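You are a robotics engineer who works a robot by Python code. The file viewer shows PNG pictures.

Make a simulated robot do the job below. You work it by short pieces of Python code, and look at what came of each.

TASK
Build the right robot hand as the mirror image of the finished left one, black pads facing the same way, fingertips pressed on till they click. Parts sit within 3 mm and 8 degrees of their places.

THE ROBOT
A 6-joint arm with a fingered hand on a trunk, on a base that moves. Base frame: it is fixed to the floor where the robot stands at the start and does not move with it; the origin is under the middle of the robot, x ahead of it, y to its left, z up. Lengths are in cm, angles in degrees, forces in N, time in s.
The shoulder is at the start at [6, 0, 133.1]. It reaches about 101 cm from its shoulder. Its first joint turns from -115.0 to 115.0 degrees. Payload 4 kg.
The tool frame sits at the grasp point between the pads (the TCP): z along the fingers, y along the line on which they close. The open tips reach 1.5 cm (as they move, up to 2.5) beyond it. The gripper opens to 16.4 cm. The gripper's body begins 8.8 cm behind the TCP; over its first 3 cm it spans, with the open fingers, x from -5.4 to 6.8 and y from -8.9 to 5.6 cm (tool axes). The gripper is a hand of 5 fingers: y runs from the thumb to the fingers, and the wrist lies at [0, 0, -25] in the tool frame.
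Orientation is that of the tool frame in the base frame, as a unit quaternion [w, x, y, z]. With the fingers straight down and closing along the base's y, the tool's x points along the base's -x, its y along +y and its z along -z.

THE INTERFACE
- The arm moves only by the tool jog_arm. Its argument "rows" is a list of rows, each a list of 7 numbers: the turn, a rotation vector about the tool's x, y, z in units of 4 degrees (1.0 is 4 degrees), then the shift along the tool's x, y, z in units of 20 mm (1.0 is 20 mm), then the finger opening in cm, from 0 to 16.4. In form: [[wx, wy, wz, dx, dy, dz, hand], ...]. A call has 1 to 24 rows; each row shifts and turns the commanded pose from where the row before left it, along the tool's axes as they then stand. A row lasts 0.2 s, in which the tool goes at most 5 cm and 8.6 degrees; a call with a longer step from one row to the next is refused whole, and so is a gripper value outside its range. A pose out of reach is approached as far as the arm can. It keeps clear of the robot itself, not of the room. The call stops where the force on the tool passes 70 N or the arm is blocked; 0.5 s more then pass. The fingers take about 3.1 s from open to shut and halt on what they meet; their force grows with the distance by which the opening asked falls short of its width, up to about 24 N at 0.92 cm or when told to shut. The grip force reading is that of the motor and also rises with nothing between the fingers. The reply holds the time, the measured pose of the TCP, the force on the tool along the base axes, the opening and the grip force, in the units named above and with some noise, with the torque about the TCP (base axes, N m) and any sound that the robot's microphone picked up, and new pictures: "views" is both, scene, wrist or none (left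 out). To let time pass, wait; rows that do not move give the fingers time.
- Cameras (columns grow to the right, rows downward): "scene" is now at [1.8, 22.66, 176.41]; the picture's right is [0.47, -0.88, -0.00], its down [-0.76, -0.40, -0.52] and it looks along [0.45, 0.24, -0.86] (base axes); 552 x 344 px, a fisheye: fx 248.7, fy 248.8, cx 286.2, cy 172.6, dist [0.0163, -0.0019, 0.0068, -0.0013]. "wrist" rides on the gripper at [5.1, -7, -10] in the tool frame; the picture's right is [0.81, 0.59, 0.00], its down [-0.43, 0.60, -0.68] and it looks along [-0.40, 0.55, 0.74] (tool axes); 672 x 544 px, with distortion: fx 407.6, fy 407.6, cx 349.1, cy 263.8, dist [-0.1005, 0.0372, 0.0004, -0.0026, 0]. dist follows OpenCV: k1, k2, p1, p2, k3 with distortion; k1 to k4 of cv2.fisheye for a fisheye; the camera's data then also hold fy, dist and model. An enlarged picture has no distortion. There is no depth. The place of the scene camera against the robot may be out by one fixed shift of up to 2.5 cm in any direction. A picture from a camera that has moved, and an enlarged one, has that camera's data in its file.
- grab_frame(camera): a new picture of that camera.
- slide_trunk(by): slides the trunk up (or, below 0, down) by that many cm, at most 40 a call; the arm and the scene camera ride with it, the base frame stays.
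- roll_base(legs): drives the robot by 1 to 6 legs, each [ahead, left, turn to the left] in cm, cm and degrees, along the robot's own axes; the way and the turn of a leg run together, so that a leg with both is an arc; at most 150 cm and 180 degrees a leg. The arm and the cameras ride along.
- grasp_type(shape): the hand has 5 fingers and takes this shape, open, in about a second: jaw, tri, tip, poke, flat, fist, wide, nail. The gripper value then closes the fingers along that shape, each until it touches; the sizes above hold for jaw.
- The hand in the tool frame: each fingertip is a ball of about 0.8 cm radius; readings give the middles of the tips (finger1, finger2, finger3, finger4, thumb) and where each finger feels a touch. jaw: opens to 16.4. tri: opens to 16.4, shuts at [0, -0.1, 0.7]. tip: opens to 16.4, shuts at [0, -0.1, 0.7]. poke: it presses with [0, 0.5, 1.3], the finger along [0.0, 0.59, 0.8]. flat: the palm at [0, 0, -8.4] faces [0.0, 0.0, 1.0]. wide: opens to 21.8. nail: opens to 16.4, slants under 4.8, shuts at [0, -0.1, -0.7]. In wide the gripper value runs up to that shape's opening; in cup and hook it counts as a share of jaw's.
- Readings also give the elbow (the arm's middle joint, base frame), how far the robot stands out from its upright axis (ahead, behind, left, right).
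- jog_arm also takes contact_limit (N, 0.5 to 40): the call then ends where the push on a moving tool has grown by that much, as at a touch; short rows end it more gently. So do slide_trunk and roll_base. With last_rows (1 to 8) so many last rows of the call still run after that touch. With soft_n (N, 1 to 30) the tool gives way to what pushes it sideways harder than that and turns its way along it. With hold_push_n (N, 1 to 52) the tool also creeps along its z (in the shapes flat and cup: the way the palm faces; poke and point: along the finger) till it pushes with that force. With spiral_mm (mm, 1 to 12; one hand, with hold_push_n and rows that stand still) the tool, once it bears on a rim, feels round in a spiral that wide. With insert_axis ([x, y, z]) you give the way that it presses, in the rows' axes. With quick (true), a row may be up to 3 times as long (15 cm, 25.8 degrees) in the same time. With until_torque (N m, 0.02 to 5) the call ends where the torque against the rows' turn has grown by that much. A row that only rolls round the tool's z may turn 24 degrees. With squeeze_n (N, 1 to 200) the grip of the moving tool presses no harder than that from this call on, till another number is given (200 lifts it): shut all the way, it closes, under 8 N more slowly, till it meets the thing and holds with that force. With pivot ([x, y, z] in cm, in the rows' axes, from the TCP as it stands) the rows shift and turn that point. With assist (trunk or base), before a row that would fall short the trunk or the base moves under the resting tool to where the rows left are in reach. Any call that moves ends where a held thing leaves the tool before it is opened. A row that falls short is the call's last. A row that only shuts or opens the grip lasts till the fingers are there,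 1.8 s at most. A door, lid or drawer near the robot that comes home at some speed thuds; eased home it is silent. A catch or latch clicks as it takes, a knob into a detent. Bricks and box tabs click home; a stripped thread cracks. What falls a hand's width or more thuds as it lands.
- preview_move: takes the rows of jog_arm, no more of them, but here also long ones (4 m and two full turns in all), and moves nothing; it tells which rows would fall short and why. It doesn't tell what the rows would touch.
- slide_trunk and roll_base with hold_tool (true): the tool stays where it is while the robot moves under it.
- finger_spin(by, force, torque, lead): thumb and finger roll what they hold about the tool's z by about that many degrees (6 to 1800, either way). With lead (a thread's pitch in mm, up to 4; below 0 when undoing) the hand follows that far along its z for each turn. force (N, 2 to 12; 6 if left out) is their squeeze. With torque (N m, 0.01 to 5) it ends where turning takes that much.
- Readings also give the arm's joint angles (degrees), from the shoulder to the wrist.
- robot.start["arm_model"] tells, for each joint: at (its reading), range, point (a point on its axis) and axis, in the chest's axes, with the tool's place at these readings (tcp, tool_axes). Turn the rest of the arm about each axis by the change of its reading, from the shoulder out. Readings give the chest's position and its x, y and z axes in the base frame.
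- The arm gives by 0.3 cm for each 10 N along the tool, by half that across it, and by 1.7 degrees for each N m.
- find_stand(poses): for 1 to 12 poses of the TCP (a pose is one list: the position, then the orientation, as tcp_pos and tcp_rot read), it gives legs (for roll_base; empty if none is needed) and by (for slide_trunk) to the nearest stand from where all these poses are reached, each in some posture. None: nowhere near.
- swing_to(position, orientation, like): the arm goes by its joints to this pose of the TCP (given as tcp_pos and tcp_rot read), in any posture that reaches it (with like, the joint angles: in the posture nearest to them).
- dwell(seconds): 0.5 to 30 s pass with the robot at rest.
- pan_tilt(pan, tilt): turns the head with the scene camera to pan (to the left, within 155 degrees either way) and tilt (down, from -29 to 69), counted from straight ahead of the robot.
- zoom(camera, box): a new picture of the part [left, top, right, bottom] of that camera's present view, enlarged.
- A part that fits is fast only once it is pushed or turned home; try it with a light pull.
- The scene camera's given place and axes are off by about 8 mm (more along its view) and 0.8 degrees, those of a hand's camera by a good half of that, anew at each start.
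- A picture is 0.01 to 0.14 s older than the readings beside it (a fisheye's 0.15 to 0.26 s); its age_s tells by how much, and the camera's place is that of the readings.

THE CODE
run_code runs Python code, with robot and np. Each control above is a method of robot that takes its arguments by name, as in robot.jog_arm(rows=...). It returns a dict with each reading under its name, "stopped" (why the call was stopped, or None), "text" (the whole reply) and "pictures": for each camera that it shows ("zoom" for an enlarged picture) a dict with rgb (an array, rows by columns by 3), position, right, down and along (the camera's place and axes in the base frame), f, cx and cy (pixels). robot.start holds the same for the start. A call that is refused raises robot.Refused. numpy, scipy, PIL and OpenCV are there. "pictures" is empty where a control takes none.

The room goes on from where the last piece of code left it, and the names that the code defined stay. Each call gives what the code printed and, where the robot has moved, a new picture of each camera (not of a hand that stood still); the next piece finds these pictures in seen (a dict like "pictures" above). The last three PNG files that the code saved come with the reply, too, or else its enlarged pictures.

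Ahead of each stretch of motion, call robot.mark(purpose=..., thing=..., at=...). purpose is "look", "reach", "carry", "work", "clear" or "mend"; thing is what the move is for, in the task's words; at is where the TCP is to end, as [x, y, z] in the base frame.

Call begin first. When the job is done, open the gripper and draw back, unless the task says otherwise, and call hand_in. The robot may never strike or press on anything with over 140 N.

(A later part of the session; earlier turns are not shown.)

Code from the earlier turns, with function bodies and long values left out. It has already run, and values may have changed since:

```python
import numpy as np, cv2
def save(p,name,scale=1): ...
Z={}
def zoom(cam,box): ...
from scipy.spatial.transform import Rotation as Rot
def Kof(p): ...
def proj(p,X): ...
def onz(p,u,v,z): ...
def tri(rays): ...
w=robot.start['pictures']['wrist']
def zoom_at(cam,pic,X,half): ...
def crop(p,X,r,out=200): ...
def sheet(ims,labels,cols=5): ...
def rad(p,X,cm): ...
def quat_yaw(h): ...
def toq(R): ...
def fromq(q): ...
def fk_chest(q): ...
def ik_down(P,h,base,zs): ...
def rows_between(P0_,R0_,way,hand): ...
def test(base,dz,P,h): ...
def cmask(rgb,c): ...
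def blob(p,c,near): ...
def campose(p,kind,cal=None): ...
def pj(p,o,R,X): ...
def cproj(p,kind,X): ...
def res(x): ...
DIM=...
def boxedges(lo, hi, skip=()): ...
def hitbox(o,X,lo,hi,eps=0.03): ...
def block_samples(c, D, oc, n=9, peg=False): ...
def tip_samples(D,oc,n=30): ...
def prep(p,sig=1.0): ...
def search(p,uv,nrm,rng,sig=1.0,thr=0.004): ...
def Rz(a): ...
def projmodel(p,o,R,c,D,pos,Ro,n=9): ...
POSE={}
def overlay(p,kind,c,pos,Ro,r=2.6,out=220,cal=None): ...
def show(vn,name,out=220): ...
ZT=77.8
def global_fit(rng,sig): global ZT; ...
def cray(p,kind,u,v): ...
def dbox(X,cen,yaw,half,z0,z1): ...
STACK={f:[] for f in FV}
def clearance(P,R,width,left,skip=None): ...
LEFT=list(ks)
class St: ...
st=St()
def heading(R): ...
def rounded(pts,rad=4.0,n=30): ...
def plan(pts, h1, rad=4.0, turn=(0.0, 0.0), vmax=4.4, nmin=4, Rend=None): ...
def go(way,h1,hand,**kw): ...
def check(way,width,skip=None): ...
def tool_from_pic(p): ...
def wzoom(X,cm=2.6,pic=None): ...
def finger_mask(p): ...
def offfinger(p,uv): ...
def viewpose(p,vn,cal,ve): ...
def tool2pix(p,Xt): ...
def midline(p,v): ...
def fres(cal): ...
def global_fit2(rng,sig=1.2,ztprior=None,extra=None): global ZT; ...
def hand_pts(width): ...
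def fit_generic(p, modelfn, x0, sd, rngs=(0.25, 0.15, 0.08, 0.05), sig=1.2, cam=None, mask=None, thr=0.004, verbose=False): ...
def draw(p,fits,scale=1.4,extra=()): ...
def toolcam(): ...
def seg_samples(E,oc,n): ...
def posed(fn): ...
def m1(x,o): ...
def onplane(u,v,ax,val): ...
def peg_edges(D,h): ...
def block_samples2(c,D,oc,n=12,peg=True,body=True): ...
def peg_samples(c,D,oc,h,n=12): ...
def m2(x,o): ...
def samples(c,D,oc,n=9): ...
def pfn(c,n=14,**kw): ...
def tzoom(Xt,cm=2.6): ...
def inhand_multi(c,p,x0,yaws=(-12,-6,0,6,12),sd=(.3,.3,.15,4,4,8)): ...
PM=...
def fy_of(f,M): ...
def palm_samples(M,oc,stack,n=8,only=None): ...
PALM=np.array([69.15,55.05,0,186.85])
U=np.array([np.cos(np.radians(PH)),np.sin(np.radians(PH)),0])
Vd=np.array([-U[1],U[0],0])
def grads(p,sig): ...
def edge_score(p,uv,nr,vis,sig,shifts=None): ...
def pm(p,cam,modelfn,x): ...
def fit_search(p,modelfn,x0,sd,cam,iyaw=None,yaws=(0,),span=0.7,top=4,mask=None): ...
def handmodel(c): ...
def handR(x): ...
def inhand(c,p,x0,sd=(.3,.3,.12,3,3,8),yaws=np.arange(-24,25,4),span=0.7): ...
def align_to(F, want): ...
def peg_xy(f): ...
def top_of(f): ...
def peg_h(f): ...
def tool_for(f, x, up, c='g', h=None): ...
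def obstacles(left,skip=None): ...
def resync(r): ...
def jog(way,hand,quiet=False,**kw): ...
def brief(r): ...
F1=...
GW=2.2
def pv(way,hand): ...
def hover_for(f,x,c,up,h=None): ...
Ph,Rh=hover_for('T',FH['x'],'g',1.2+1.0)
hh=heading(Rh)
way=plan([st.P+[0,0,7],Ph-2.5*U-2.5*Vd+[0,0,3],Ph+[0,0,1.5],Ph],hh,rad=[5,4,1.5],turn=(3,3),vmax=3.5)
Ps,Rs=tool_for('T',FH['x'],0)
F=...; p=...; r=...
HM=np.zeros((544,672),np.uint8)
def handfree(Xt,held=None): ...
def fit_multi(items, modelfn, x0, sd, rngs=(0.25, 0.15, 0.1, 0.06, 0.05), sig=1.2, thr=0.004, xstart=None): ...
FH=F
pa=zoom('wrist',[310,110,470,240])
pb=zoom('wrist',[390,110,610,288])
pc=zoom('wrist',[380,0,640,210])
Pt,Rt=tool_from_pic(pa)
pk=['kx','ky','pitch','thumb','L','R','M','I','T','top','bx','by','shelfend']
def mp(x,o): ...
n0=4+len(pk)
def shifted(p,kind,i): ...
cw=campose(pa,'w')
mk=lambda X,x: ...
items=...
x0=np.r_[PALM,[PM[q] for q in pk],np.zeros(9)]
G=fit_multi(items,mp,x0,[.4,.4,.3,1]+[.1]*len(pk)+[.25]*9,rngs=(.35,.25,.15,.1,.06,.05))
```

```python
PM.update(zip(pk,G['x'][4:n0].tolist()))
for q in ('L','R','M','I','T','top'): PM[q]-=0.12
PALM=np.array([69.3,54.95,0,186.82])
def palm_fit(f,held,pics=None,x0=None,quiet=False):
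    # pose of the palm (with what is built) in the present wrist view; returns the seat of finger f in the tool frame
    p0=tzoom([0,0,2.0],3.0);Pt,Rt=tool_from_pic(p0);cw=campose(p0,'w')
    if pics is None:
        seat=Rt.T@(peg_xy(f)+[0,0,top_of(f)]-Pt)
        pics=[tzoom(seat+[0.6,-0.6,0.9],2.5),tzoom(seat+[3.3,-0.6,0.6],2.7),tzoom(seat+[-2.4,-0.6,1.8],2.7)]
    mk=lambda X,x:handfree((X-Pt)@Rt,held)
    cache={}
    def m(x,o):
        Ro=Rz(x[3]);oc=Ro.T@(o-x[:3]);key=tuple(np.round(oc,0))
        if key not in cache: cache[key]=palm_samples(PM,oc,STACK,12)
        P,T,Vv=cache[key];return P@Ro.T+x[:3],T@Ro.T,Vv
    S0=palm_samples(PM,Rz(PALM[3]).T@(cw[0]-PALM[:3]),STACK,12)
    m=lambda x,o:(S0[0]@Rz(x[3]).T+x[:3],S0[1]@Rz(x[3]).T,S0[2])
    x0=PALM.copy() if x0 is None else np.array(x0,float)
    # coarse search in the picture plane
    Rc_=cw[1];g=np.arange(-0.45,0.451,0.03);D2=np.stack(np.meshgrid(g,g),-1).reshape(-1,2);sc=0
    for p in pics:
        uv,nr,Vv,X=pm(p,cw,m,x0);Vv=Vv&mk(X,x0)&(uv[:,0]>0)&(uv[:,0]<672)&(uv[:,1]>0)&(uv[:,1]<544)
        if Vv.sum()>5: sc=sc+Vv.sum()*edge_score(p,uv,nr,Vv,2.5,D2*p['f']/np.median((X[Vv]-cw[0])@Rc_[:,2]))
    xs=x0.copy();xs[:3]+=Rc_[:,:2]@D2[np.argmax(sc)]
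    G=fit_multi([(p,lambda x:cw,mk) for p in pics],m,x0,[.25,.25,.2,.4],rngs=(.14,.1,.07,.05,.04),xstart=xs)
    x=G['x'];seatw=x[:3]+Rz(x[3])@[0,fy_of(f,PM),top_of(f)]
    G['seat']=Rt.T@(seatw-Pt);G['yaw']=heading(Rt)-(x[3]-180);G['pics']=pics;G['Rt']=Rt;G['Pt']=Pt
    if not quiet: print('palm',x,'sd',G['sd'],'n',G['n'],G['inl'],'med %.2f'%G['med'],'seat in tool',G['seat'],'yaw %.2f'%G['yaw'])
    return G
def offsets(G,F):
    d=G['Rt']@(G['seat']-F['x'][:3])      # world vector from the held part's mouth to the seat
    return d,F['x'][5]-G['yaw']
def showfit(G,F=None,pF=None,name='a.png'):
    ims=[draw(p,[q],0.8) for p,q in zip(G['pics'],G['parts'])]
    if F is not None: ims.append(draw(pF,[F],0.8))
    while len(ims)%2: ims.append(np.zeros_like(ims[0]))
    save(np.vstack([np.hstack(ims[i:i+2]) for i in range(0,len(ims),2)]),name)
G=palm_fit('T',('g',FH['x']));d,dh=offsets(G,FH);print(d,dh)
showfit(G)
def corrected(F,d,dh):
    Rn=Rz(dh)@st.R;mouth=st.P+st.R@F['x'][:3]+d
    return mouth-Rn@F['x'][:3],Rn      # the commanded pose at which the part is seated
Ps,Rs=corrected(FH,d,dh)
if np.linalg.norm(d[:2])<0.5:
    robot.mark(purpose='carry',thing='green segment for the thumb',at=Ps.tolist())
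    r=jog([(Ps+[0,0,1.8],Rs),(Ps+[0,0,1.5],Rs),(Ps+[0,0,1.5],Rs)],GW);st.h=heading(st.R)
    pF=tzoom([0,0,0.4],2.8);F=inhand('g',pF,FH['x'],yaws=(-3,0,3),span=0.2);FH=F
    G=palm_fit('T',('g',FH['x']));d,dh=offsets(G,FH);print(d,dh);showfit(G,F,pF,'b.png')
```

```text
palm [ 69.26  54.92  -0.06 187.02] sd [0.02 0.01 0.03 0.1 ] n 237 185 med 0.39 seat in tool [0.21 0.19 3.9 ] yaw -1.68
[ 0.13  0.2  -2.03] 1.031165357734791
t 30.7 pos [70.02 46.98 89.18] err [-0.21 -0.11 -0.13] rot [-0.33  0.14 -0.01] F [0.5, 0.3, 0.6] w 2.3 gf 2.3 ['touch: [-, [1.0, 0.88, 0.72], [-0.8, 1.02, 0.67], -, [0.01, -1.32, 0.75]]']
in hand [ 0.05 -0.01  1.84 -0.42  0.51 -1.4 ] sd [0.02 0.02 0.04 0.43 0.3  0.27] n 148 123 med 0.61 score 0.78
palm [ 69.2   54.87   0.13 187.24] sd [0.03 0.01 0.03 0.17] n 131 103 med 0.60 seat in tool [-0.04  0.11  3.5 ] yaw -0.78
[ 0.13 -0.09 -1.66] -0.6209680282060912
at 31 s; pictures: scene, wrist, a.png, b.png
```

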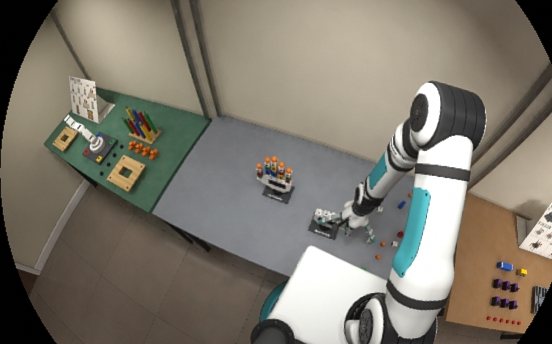

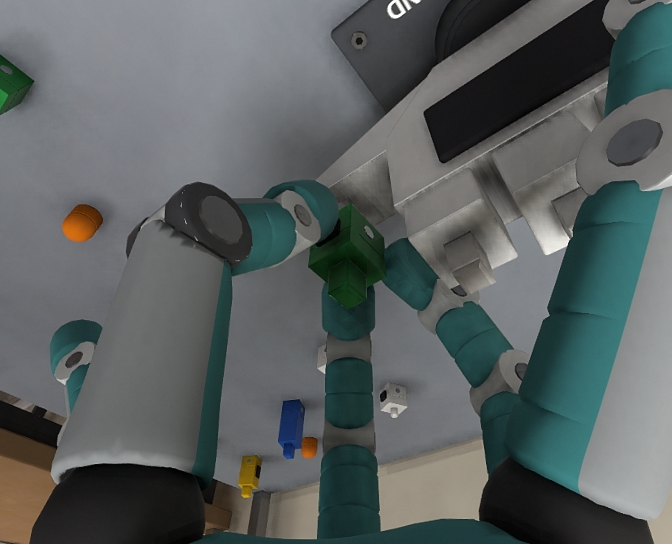

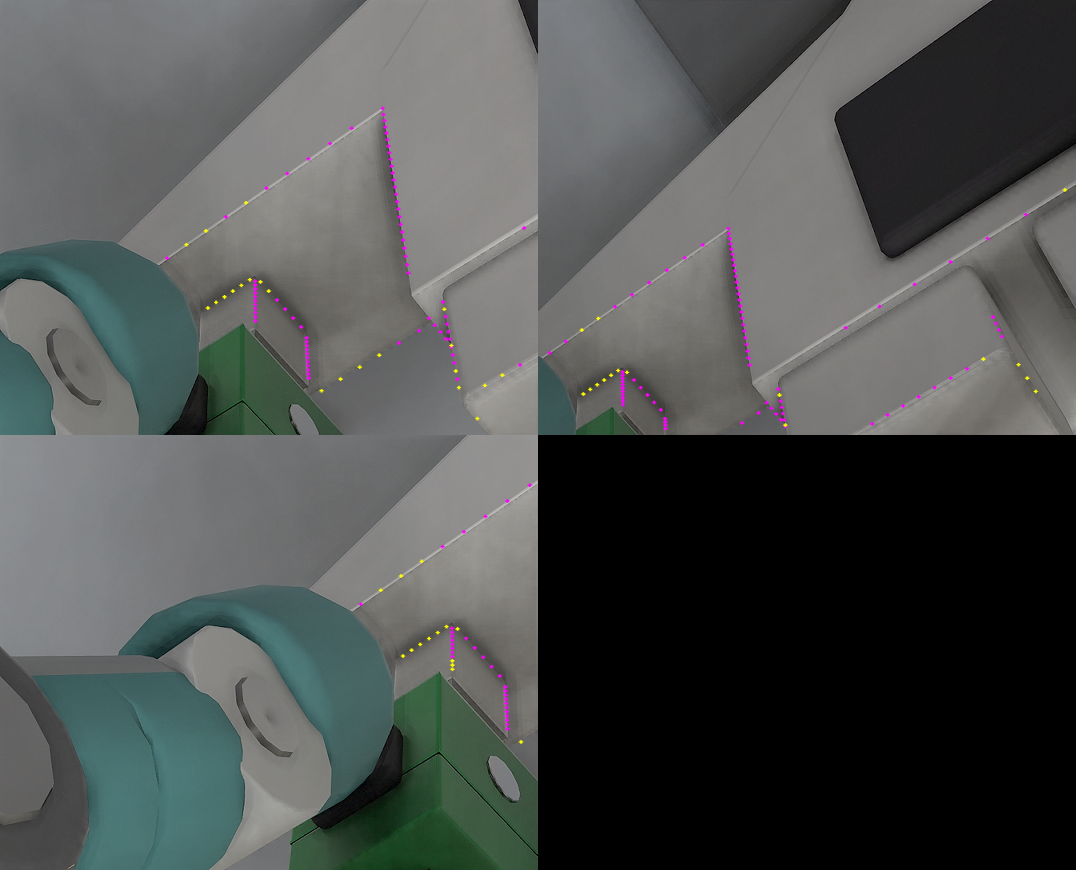

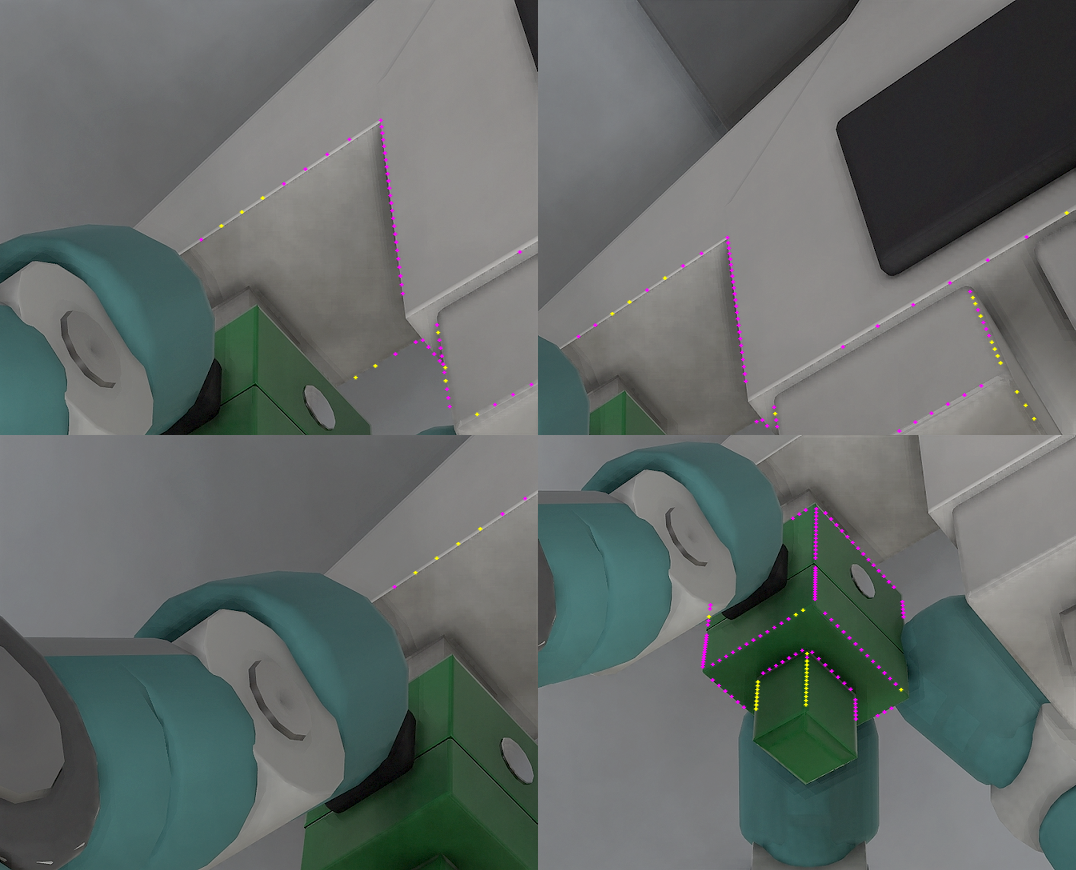

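```python
def auto_tiles(Pt,Rt,held,nmax=4,half=(92,75)):
    # tiles of the raw wrist picture that hold most of the visible model edges
    o,R=toolcam();ow=Pt+Rt@o;S0=palm_samples(PM,Rz(PALM[3]).T@(ow-PALM[:3]),STACK,12)
    Xt=((S0[0]@Rz(PALM[3]).T+PALM[:3])-Pt)@Rt;ok=S0[2]&(((Xt-o)@R[:,2])>4);uv=pj(w,o,R,Xt)
    ok&=(uv[:,0]>0)&(uv[:,0]<672)&(uv[:,1]>0)&(uv[:,1]<544)&handfree(Xt,held)&(np.linalg.norm(Xt-[0,0,2],axis=1)<11)
    uv=uv[ok];wt=np.exp(-np.linalg.norm(Xt[ok]-[0,0,3],axis=1)/5);boxes=[]
    cs=np.stack(np.meshgrid(np.arange(half[0],673-half[0],8),np.arange(half[1],545-half[1],8)),-1).reshape(-1,2)
    for i in range(nmax):
        ins=(np.abs(uv[None]-cs[:,None])<np.array(half)-6).all(2);s_=ins@wt;j=s_.argmax()
        if (ins[j]&(wt>0)).sum()<15: break
        boxes.append([*(cs[j]-half),*(cs[j]+half)]);wt=wt*~ins[j]
    return [zoom('wrist',b) for b in boxes]
Pt,Rt=tool_from_pic(pF)
tl=auto_tiles(Pt,Rt,('g',FH['x']))
G2=palm_fit('T',('g',FH['x']),pics=tl);showfit(G2,F,pF,'b.png')
xh=np.array([0.02,0.03,1.87]);print(G2['Rt']@(G2['seat']-xh))
save(zoom_at('scene',seen['scene'],[72.5,49.5,86],24),'a.png',1.5)
```

```text
palm [ 69.23  54.87   0.14 186.75] sd [0.01 0.   0.02 0.1 ] n 200 142 med 0.83 seat in tool [-0.04  0.07  3.49] yaw -0.29
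[ 0.04 -0.06 -1.61]
at 31 s; pictures: b.png, a.png
```

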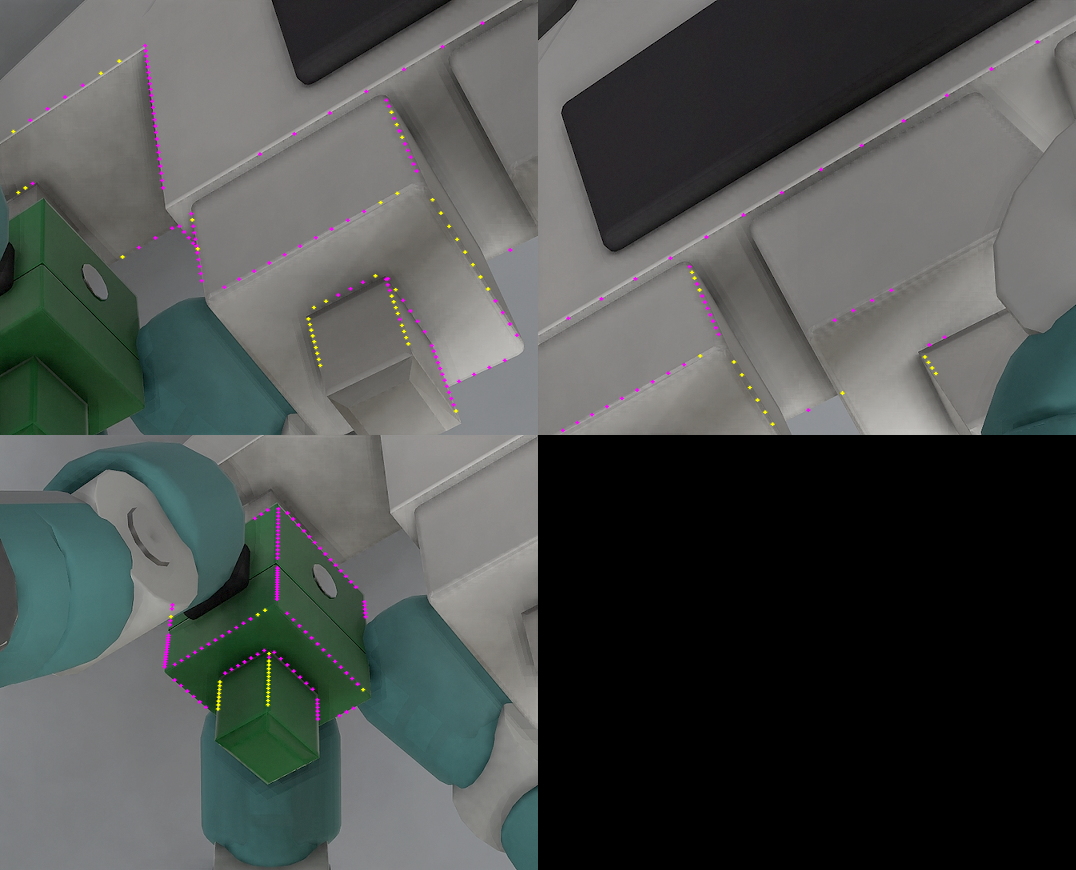

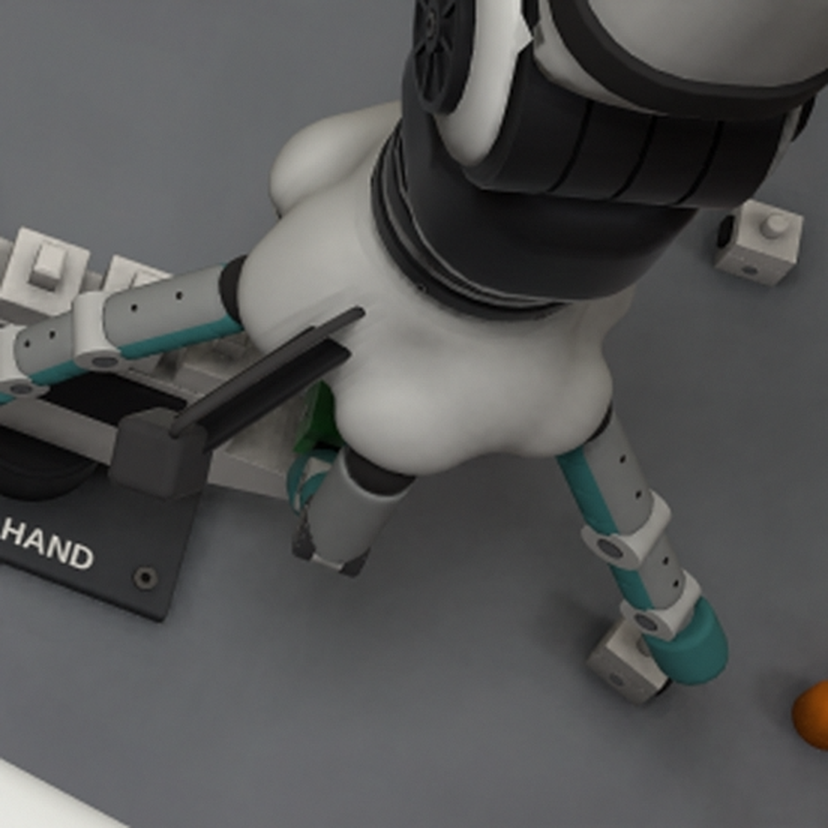

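```python
FH['x'][:3]=xh;FH['x'][5]=-1.0
d,dh=offsets(G2,FH);Ps,Rs=corrected(FH,d,dh*0.7)
robot.mark(purpose='carry',thing='green segment for the thumb',at=Ps.tolist())
way=[(Ps+[0,0,z],Rs) for z in np.arange(1.42,-0.35,-0.15)]
r=jog(way,GW,contact_limit=2.5);st.h=heading(st.R);print('over seat',st.P-Ps,r['fingertips'])
pF=tzoom([0,0,0.4],2.8);F=inhand('g',pF,FH['x'],yaws=(-6,-3,0,3,6),span=0.3)
Pt,Rt=tool_from_pic(pF);G=palm_fit('T',('g',F['x']),pics=auto_tiles(Pt,Rt,('g',F['x']),3));print(offsets(G,F));showfit(G,F,pF,'b.png')
```

```text
t 33.9 pos [70.12 47.07 87.62] err [-0.15  0.04  0.01] rot [-0.15 -0.17 -0.  ] F [-0.3, -1.6, 2.1] w 2.15 gf 2.9 ['touch: [-, [0.92, 0.87, 0.68], [-0.95, 1.05, 0.69], -, [-0.01, -1.32, 0.68]]', "stopped in row 12: the force on the tool changed by as much as was asked; the commanded pose now lies on the row's line, as far along as the tool got"]
over seat [ 0.    0.   -0.08] [[10.33, -3.37, -0.25], [1.07, 1.65, 0.66], [-1.25, 1.63, 0.68], [-10.26, -3.49, -0.34], [-0.02, -1.92, 0.74]]
in hand [-0.03  0.05  1.79 -1.03 -0.3  -0.77] sd [0.02 0.03 0.04 0.48 0.29 0.3 ] n 144 128 med 0.43 score 0.79
palm [ 69.22  55.07   0.02 186.65] sd [0.02 0.   0.02 0.18] n 97 70 med 0.62 seat in tool [-0.05 -0.02  1.8 ] yaw -0.74
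(array([-0.06, -0.02, -0.01]), np.float64(-0.03870659561166234))
at 34 s; pictures: scene, wrist, b.png
```

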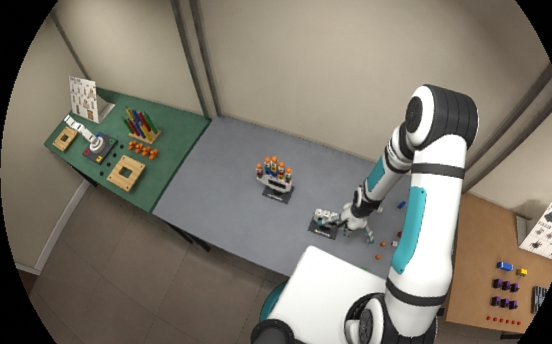

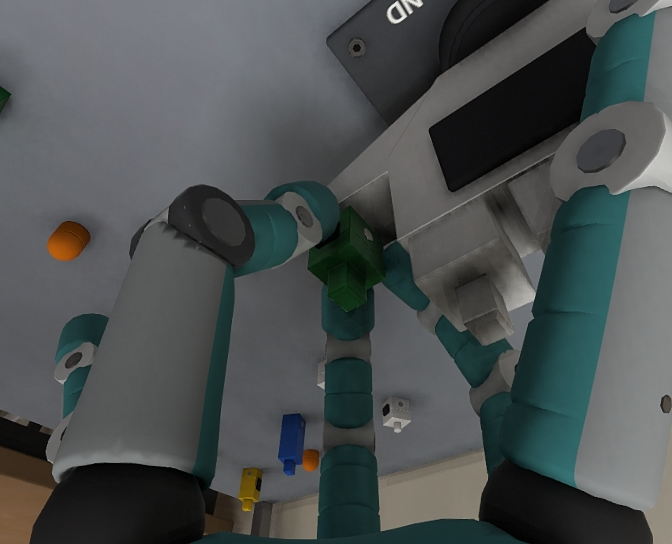

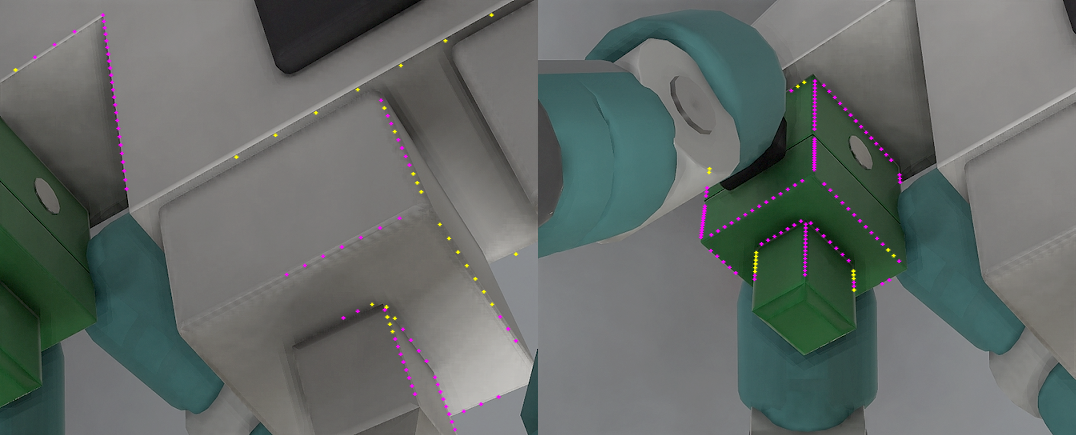

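```python
robot.mark(purpose='work',thing='green segment for the thumb',at=(st.P-[0,0,0.2]).tolist())
P0c=st.P.copy()
r=jog([(P0c,st.R)]+[(P0c-[0,0,0.06*i],st.R) for i in range(1,8)],1.85,contact_limit=5,squeeze_n=10);print(st.P-P0c,r['fingertips'])
pF=tzoom([0,0,0.4],2.8);F=inhand('g',pF,F['x'],yaws=(-6,-3,0,3,6),span=0.3)
Pt,Rt=tool_from_pic(pF);G=palm_fit('T',('g',F['x']),pics=auto_tiles(Pt,Rt,('g',F['x']),3));print(offsets(G,F));save(draw(pF,[F]),'b.png')
```

```text
t 36.0 pos [70.14 47.06 87.49] err [-0.13  0.03  0.24] rot [-0.32 -0.18 -0.  ] F [-0.2, -2.2, 2.5] w 2.16 gf 9.0 ['touch: [-, [0.9, 0.93, 0.61], [-0.93, 0.99, 0.75], -, [-0.03, -1.27, 0.6]]', "stopped in row 8: the force on the tool changed by as much as was asked; the commanded pose now lies on the row's line, as far along as the tool got"]
[ 0.    0.   -0.36] [[9.92, -3.16, -0.03], [1.02, 1.48, 0.63], [-1.13, 1.52, 0.64], [-8.87, -2.89, 0.46], [-0.02, -1.82, 0.62]]
in hand [-0.05  0.04  1.72 -1.24 -0.35 -0.49] sd [0.02 0.03 0.04 0.49 0.29 0.29] n 140 130 med 0.38 score 0.76
palm [ 69.08  55.01   0.05 186.31] sd [0.02 0.   0.02 0.21] n 93 62 med 0.96 seat in tool [-0.04 -0.11  1.69] yaw -0.23
(array([-0.15, -0.01,  0.03]), np.float64(-0.2637826307348943))
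at 36 s; pictures: scene, wrist, b.png
```

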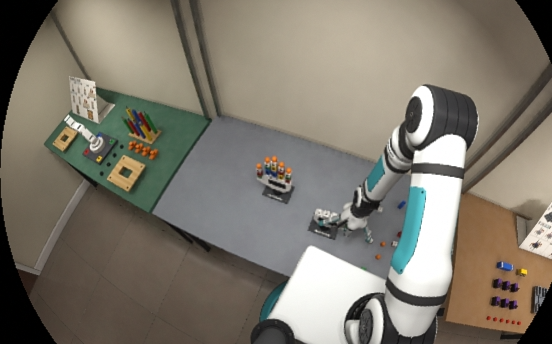

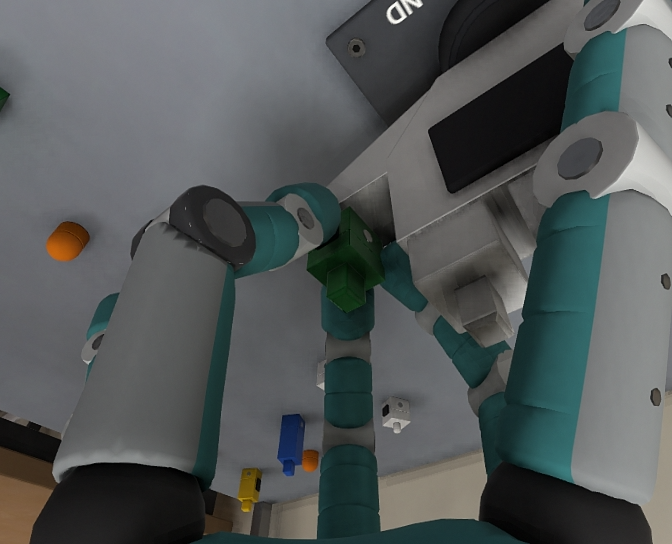

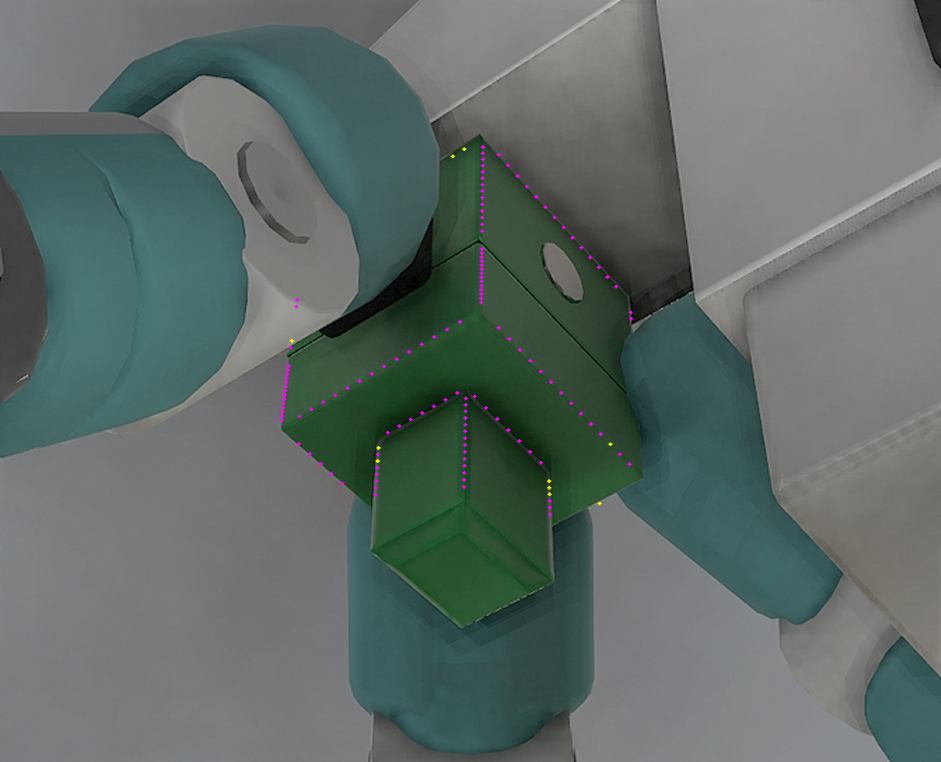

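```python
GZ={'g':1.25,'w':1.3,'r':1.6,'y':2.1,'b':2.6,'o':1.05}
OW=4.3
_body=np.array([[x,y,-9.6,1.0] for x in np.arange(-5,5.1,1.25) for y in np.arange(-5,5.1,1.25) if np.hypot(x,y)<=5.1]+[[5.8,-7.8,-11,2.6]])
def clearance(P,R,width,left,skip=None,held=None):
    H=np.vstack([hand_pts(width),_body])
    if held is not None:
        c,x=held;hh=DIM['oH'] if c=='o' else DIM[c]
        H=np.vstack([H,[[x[0]+a,x[1]+b,x[2]-z,0.15] for a in(-.8,0,.8) for b in(-.9,0,.9) for z in(0.15,hh/2,hh)]])
    X=H[:,:3]@R.T+P;sk=skip if isinstance(skip,(list,tuple)) else [skip]
    return min((round(float((dbox(X,c,y,hf,z0,z1)-H[:,3]).min()),2),n) for n,c,y,hf,z0,z1 in obstacles(left) if n not in sk)
def dense(way,n=3):
    out=[];P,R=st.P,st.R
    for Pn,Rn in way:
        rv=Rot.from_matrix(R.T@Rn).as_rotvec()
        for t in np.arange(1,n+1)/n: out.append((P+(Pn-P)*t,R@Rot.from_rotvec(rv*t).as_matrix()))
        P,R=Pn,Rn
    return out
def pathcheck(way,width,skip=None,held=None):
    c=[clearance(P,R,width,LEFT,skip,held) for P,R in dense(way)]
    return min(c),[x[0] for x in c[2::3]]
def grasp_pose(k,h=None):
    if h is None: h=(POSE[k][2]-180+180)%360-180
    R=quat_yaw(h);return np.r_[POSE[k][:2],ZT]-R@np.array([0,-0.06 if k[0]!='o' else 0,GZ[k[0]]+0.65]),h
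def plan_reach(k,h=None,lift=4.5,via=None,ztravel=None,up=1.5,turn0=None):
    Pg,h=grasp_pose(k,h);A=st.P+[0,0,lift];B=Pg+[0,0,9.0]
    pts=[A]+(via or [])+[B,Pg+[0,0,up]]
    way=plan(pts,h,rad=[2.5]+[5]*len(via or [])+[4],turn=(turn0 or lift+1,5.5));way.append(way[-1])
    return way,h,Pg
def look_part(k):
    c=k[0];p=tzoom([0,0,GZ[c]+0.65+1.5-0.5*(DIM['oH'] if c=='o' else DIM[c]+1.0)],{'b':3.3,'y':3.1}.get(c,2.7))
    x0=np.r_[st.R.T@(np.r_[POSE[k][:2],ZT]-st.P),0,0,0 if c=='o' else ((st.h-(POSE[k][2]-180))+180)%360-180]
    F=inhand(c,p,x0,sd=(.3,.3,.12,.3,.3,4),yaws=(-4,0,4),span=0.6);return p,F
STACK['T'].append('g')
k='r3'
robot.mark(purpose='clear',thing='green segment on the thumb',at=(st.P+[0,0,4.5]).tolist())
r=jog([(st.P+[0,0,0.2],st.R)],3.8) if False else jog([(st.P,st.R)],3.8)
st.P=st.P.copy()
way,h,Pg=plan_reach(k,via=[st.P-4*Vd-2*U+[0,0,5]])
print(len(way),h,pathcheck(way,OW,[k,'fT','pT','shelf']),clearance(Pg,quat_yaw(h),OW,LEFT,k),pv(way,OW))
```

```text
t 37.6 pos [70.15 47.08 87.3 ] err [-0.12  0.05  0.05] rot [-0.15 -0.17 -0.  ] F [-0.4, -0.2, 0.2] w 3.73 gf 0.0 ['mean force: [-0.26, -0.78, 0.8]']
PREVIEW would fall short: row 8 (row 8: joint 3 at its end (1 is at the shoulder); short by 3.0 cm and 0.0 degrees; another posture of the arm reaches the last pose; with assist the robot looks for a place from which the rows are in reach)
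fingertips at the last pose, as now bent (base frame): [[50.5, 33.0,
13 3.3054073407485873 ((0.5, 'palm'), [0.5, 1.0, 3.74, 5.89, 8.31, 8.04, 8.09, 8.07, 8.7, 5.58, 3.28, 2.45, 2.45]) (1.58, 'o5') False
at 38 s; pictures: scene, wrist
```

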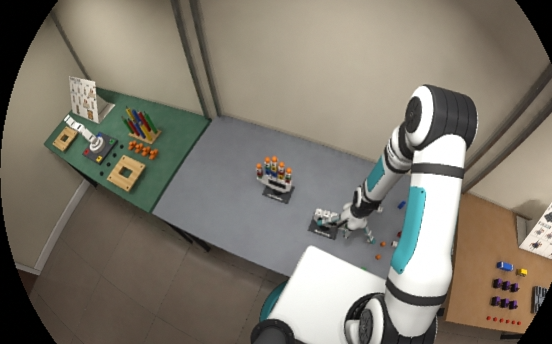

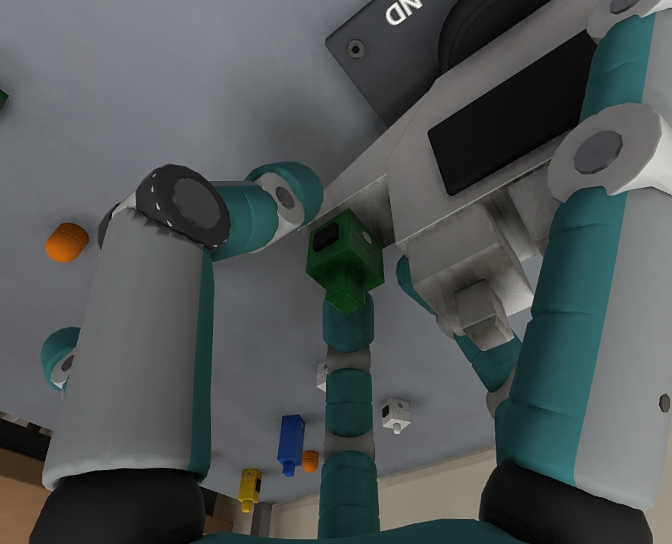

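```python
def plan_reach(k,h=None,lift=4.5,via=None,up=1.5,turn0=None,high=8.0,turn1=5.0):
    Pg,h=grasp_pose(k,h);A=st.P+[0,0,lift];B=Pg+[0,0,high]
    pts=[A]+(via or [])+[B,Pg+[0,0,up]]
    way=plan(pts,h,rad=[2.2]+[5]*len(via or [])+[3.5],turn=(turn0 or lift+1,turn1));way.append(way[-1])
    return way,h,Pg
way,h,Pg=plan_reach(k,via=[st.P-5*Vd-1*U+[0,0,4.5],np.array([61,30,87.])],high=5.8,lift=4.6)
print(len(way),h,pathcheck(way,OW,['fT','pT','shelf']),pathcheck(way[1:],OW,[k])[0])
if pv(way,OW):
    robot.mark(purpose='reach',thing='red segment for the thumb',at=Pg.tolist())
    r=go(way,h,[3.8,3.8]+[OW]*(len(way)-2));print(r['joint angles'])
    p,F=look_part(k);save(draw(p,[F]),'a.png')
```

```text
12 3.3054073407485873 ((0.5, 'palm'), [0.5, 1.21, 2.78, 4.85, 7.07, 5.34, 5.46, 4.03, 2.34, 1.26, 0.74, 0.74]) (0.62, 'palm')
t 41.1 pos [54.45 22.51 81.76] err [-0.14 -0.07  0.12] rot [-0.16 -0.17  0.42] F [0.5, -0.1, 0.0] w 4.16 gf 0.0 []
[34.7, 62.7, 0.0, 139.1, 0.0, -22.1, -38.5]
in hand [-0.    0.01  3.82 -0.06  0.02  0.35] sd [0.01 0.02 0.03 0.17 0.15 0.2 ] n 196 180 med 0.44 score 0.95
at 41 s; pictures: scene, wrist, a.png
```

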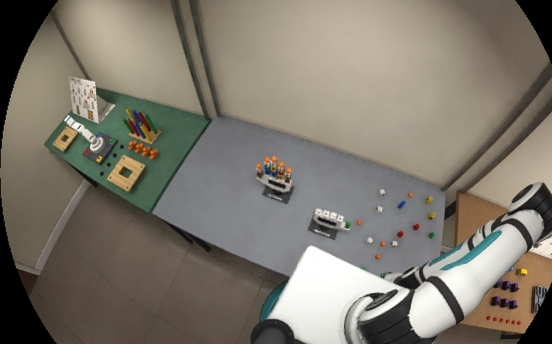

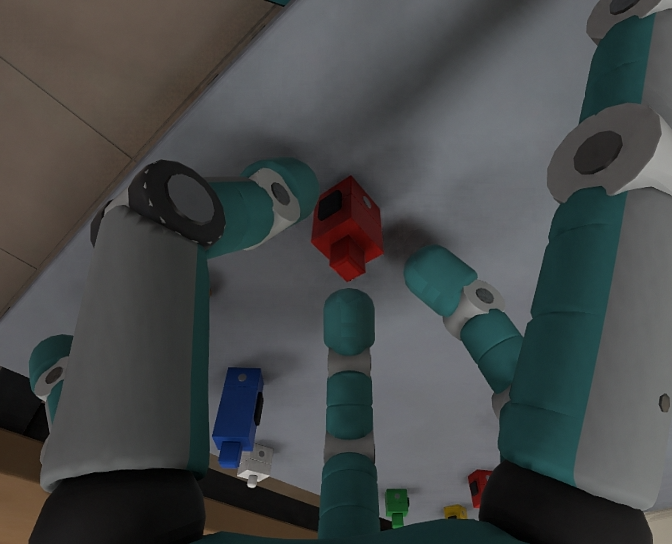

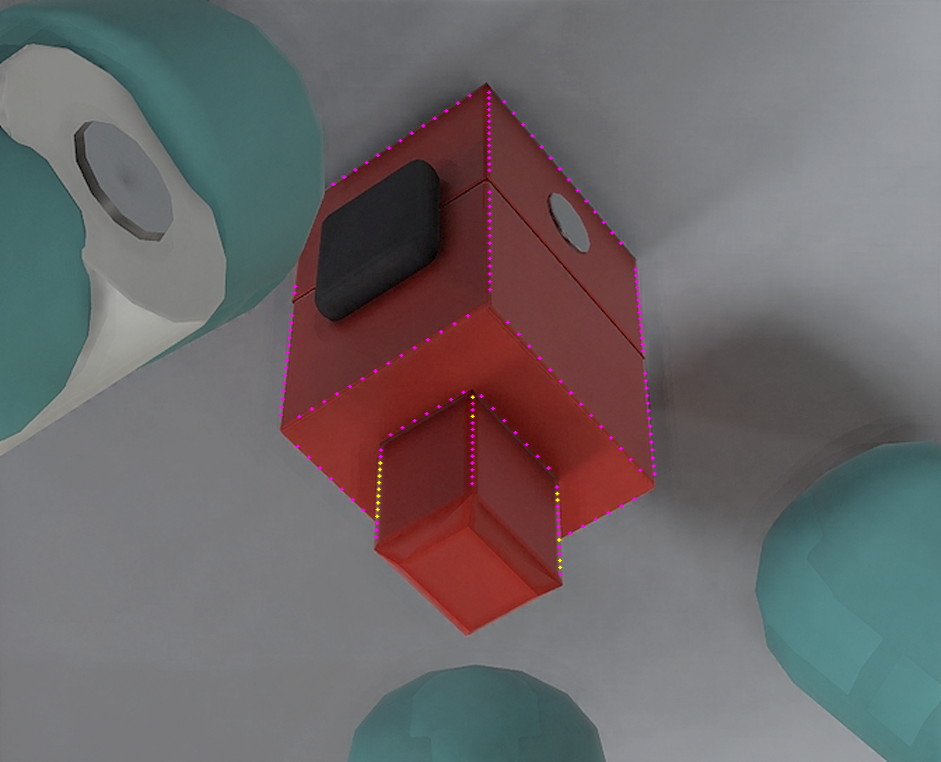

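```python
GW=2.15
def grip(k,F,gw=None,sq=6):
    c=k[0];gw=gw or GW;zt_=GZ[c]+0.65
    if c=='o': F['x'][5]=0
    Pn,hn=align_to(F,[0,-0.02 if c!='o' else 0,zt_]);Rn=quat_yaw(hn);dz=st.P[2]-Pn[2]
    assert np.linalg.norm((Pn-st.P)[:2])<0.7 and F['score']>0.6
    robot.mark(purpose='reach',thing=THING,at=Pn.tolist())
    way=[(Pn+[0,0,dz*a],Rn) for a in (0.65,0.2,0)]+[(Pn,Rn)]*2
    r=jog(way,[OW,3.9,3.5,gw,gw],squeeze_n=sq);st.h=hn;print(r['fingertips'])
    p=tzoom([0,0,zt_-0.5*(DIM['oH'] if c=='o' else DIM[c]+1.0)],{'b':3.6,'y':3.3}.get(c,2.8))
    F=inhand(c,p,[0,0.03,zt_,0,0,0],sd=(.2,.2,.08,1.5,1.5,6),yaws=np.arange(-20,21,4),span=0.5);F['pic']=p
    LEFT.remove(k);return F
THING='red segment for the thumb'
FH=grip(k,F);save(draw(FH['pic'],[FH]),'a.png')
def plan_carry(f,c,x,via=None,lift=5.0,h=None,gap=0.9,side=None):
    Ph,Rh=hover_for(f,x,c,peg_h(f)+gap,h);hh=heading(Rh)
    pre=Ph+[0,0,3.0]+(side if side is not None else -1.5*Vd-1.0*U)
    way=plan([st.P+[0,0,lift]]+(via or [])+[pre,Ph+[0,0,1.2],Ph],hh,rad=[3]+[6]*len(via or [])+[3,1.0],turn=(3,3),vmax=4.0);way.append(way[-1])
    return way,hh,Ph
way,hh,Ph=plan_carry('T','r',FH['x'],via=[np.array([63,31,87.5])],lift=4.5)
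print(len(way),pathcheck(way,2.2,None,('r',FH['x'])),pv(way,GW))
```

```text
t 43.4 pos [54.63 22.57 80.22] err [ 0.01 -0.01  0.15] rot [-0.24 -0.09  0.28] F [1.1, -0.2, -0.2] w 2.46 gf 5.3 ['mean force: [0.38, 0.32, -0.14]', 'touch: [-, [0.74, 1.01, 0.58], [-0.96, 0.89, 0.64], -, [-0.04, -1.29, 0.55]]']
[[10.16, -3.37, -0.28], [1.08, 1.48, 0.63], [-1.03, 1.59, 0.64], [-10.22, -3.24, -0.22], [-0.05, -1.88, 0.67]]
in hand [-0.08  0.03  2.2  -0.5   0.84  1.25] sd [0.01 0.02 0.03 0.32 0.21 0.26] n 162 140 med 0.41 score 0.86
13 ((0.9, 'pT'), [2.25, 4.07, 5.39, 5.19, 4.82, 6.57, 7.32, 5.44, 3.87, 3.35, 1.46, 0.9, 0.9]) True
at 43 s; pictures: scene, wrist, a.png
```

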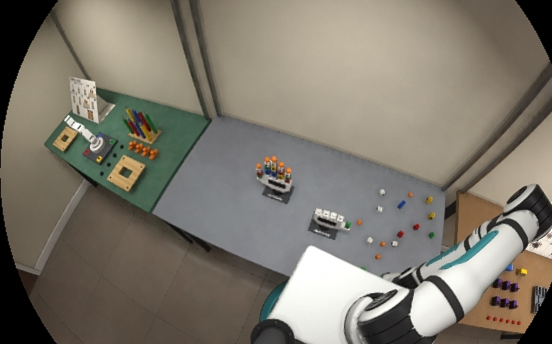

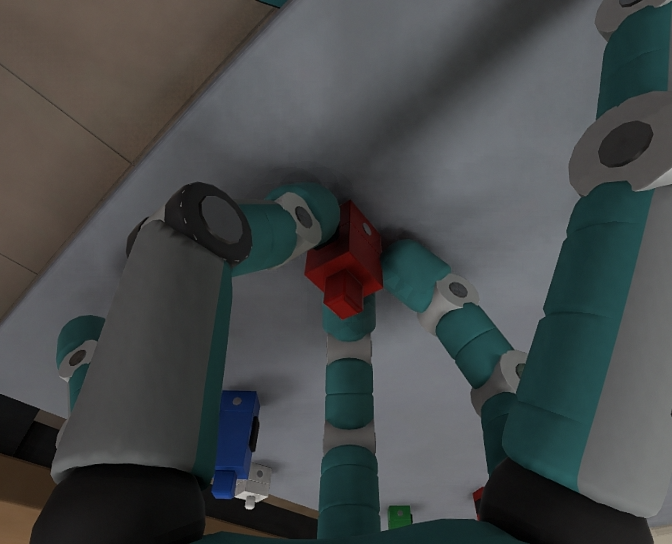

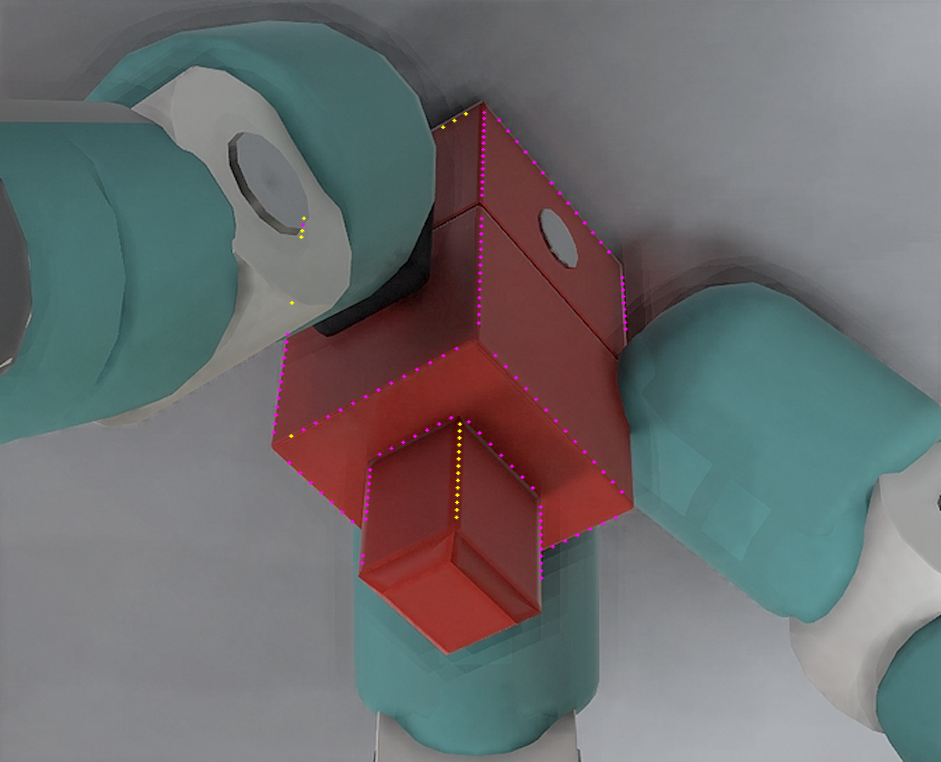

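```python
def measure(f,c,FH,name='b.png',ntiles=3):
    zt_=FH['x'][2]
    pF=tzoom([0,0,zt_-0.5*(DIM['oH'] if c=='o' else DIM[c]+1.0)],{'b':3.6,'y':3.3}.get(c,2.8))
    F=inhand(c,pF,FH['x'],sd=(.1,.1,.05,1,1,4) if c!='o' else (.1,.1,.05,3,3,1),yaws=np.arange(-12,13,3),span=0.4)
    Pt,Rt=tool_from_pic(pF);held=(c,F['x'])
    G=palm_fit(f,held,pics=auto_tiles(Pt,Rt,held,ntiles));d,dh=offsets(G,F);print('offset',d,'turn %.2f'%dh)
    showfit(G,F,pF,name);return F,G
robot.mark(purpose='carry',thing=THING,at=tool_for('T',FH['x'],0)[0].tolist())
r=go(way,hh,GW)
FH,G=measure('T','r',FH)
```

```text
t 46.9 pos [70.06 46.91 92.34] err [-0.17 -0.01  0.29] rot [-0.24 -0.1   0.28] F [-0.7, 0.0, 0.4] w 2.48 gf 4.6 ['touch: [-, [0.79, 1.02, 0.56], [-1.0, 0.93, 0.63], -, [-0.02, -1.3, 0.61]]']
in hand [-0.1   0.01  2.19 -1.6  -0.08  1.64] sd [0.01 0.02 0.03 0.3  0.22 0.25] n 158 142 med 0.47 score 0.81
palm [ 69.29  54.96  -0.06 187.03] sd [0.01 0.   0.01 0.06] n 407 260 med 1.09 seat in tool [0.   0.23 4.53] yaw 1.25
offset [ 0.19  0.12 -2.34] turn 0.40
at 47 s; pictures: scene, wrist, b.png
```

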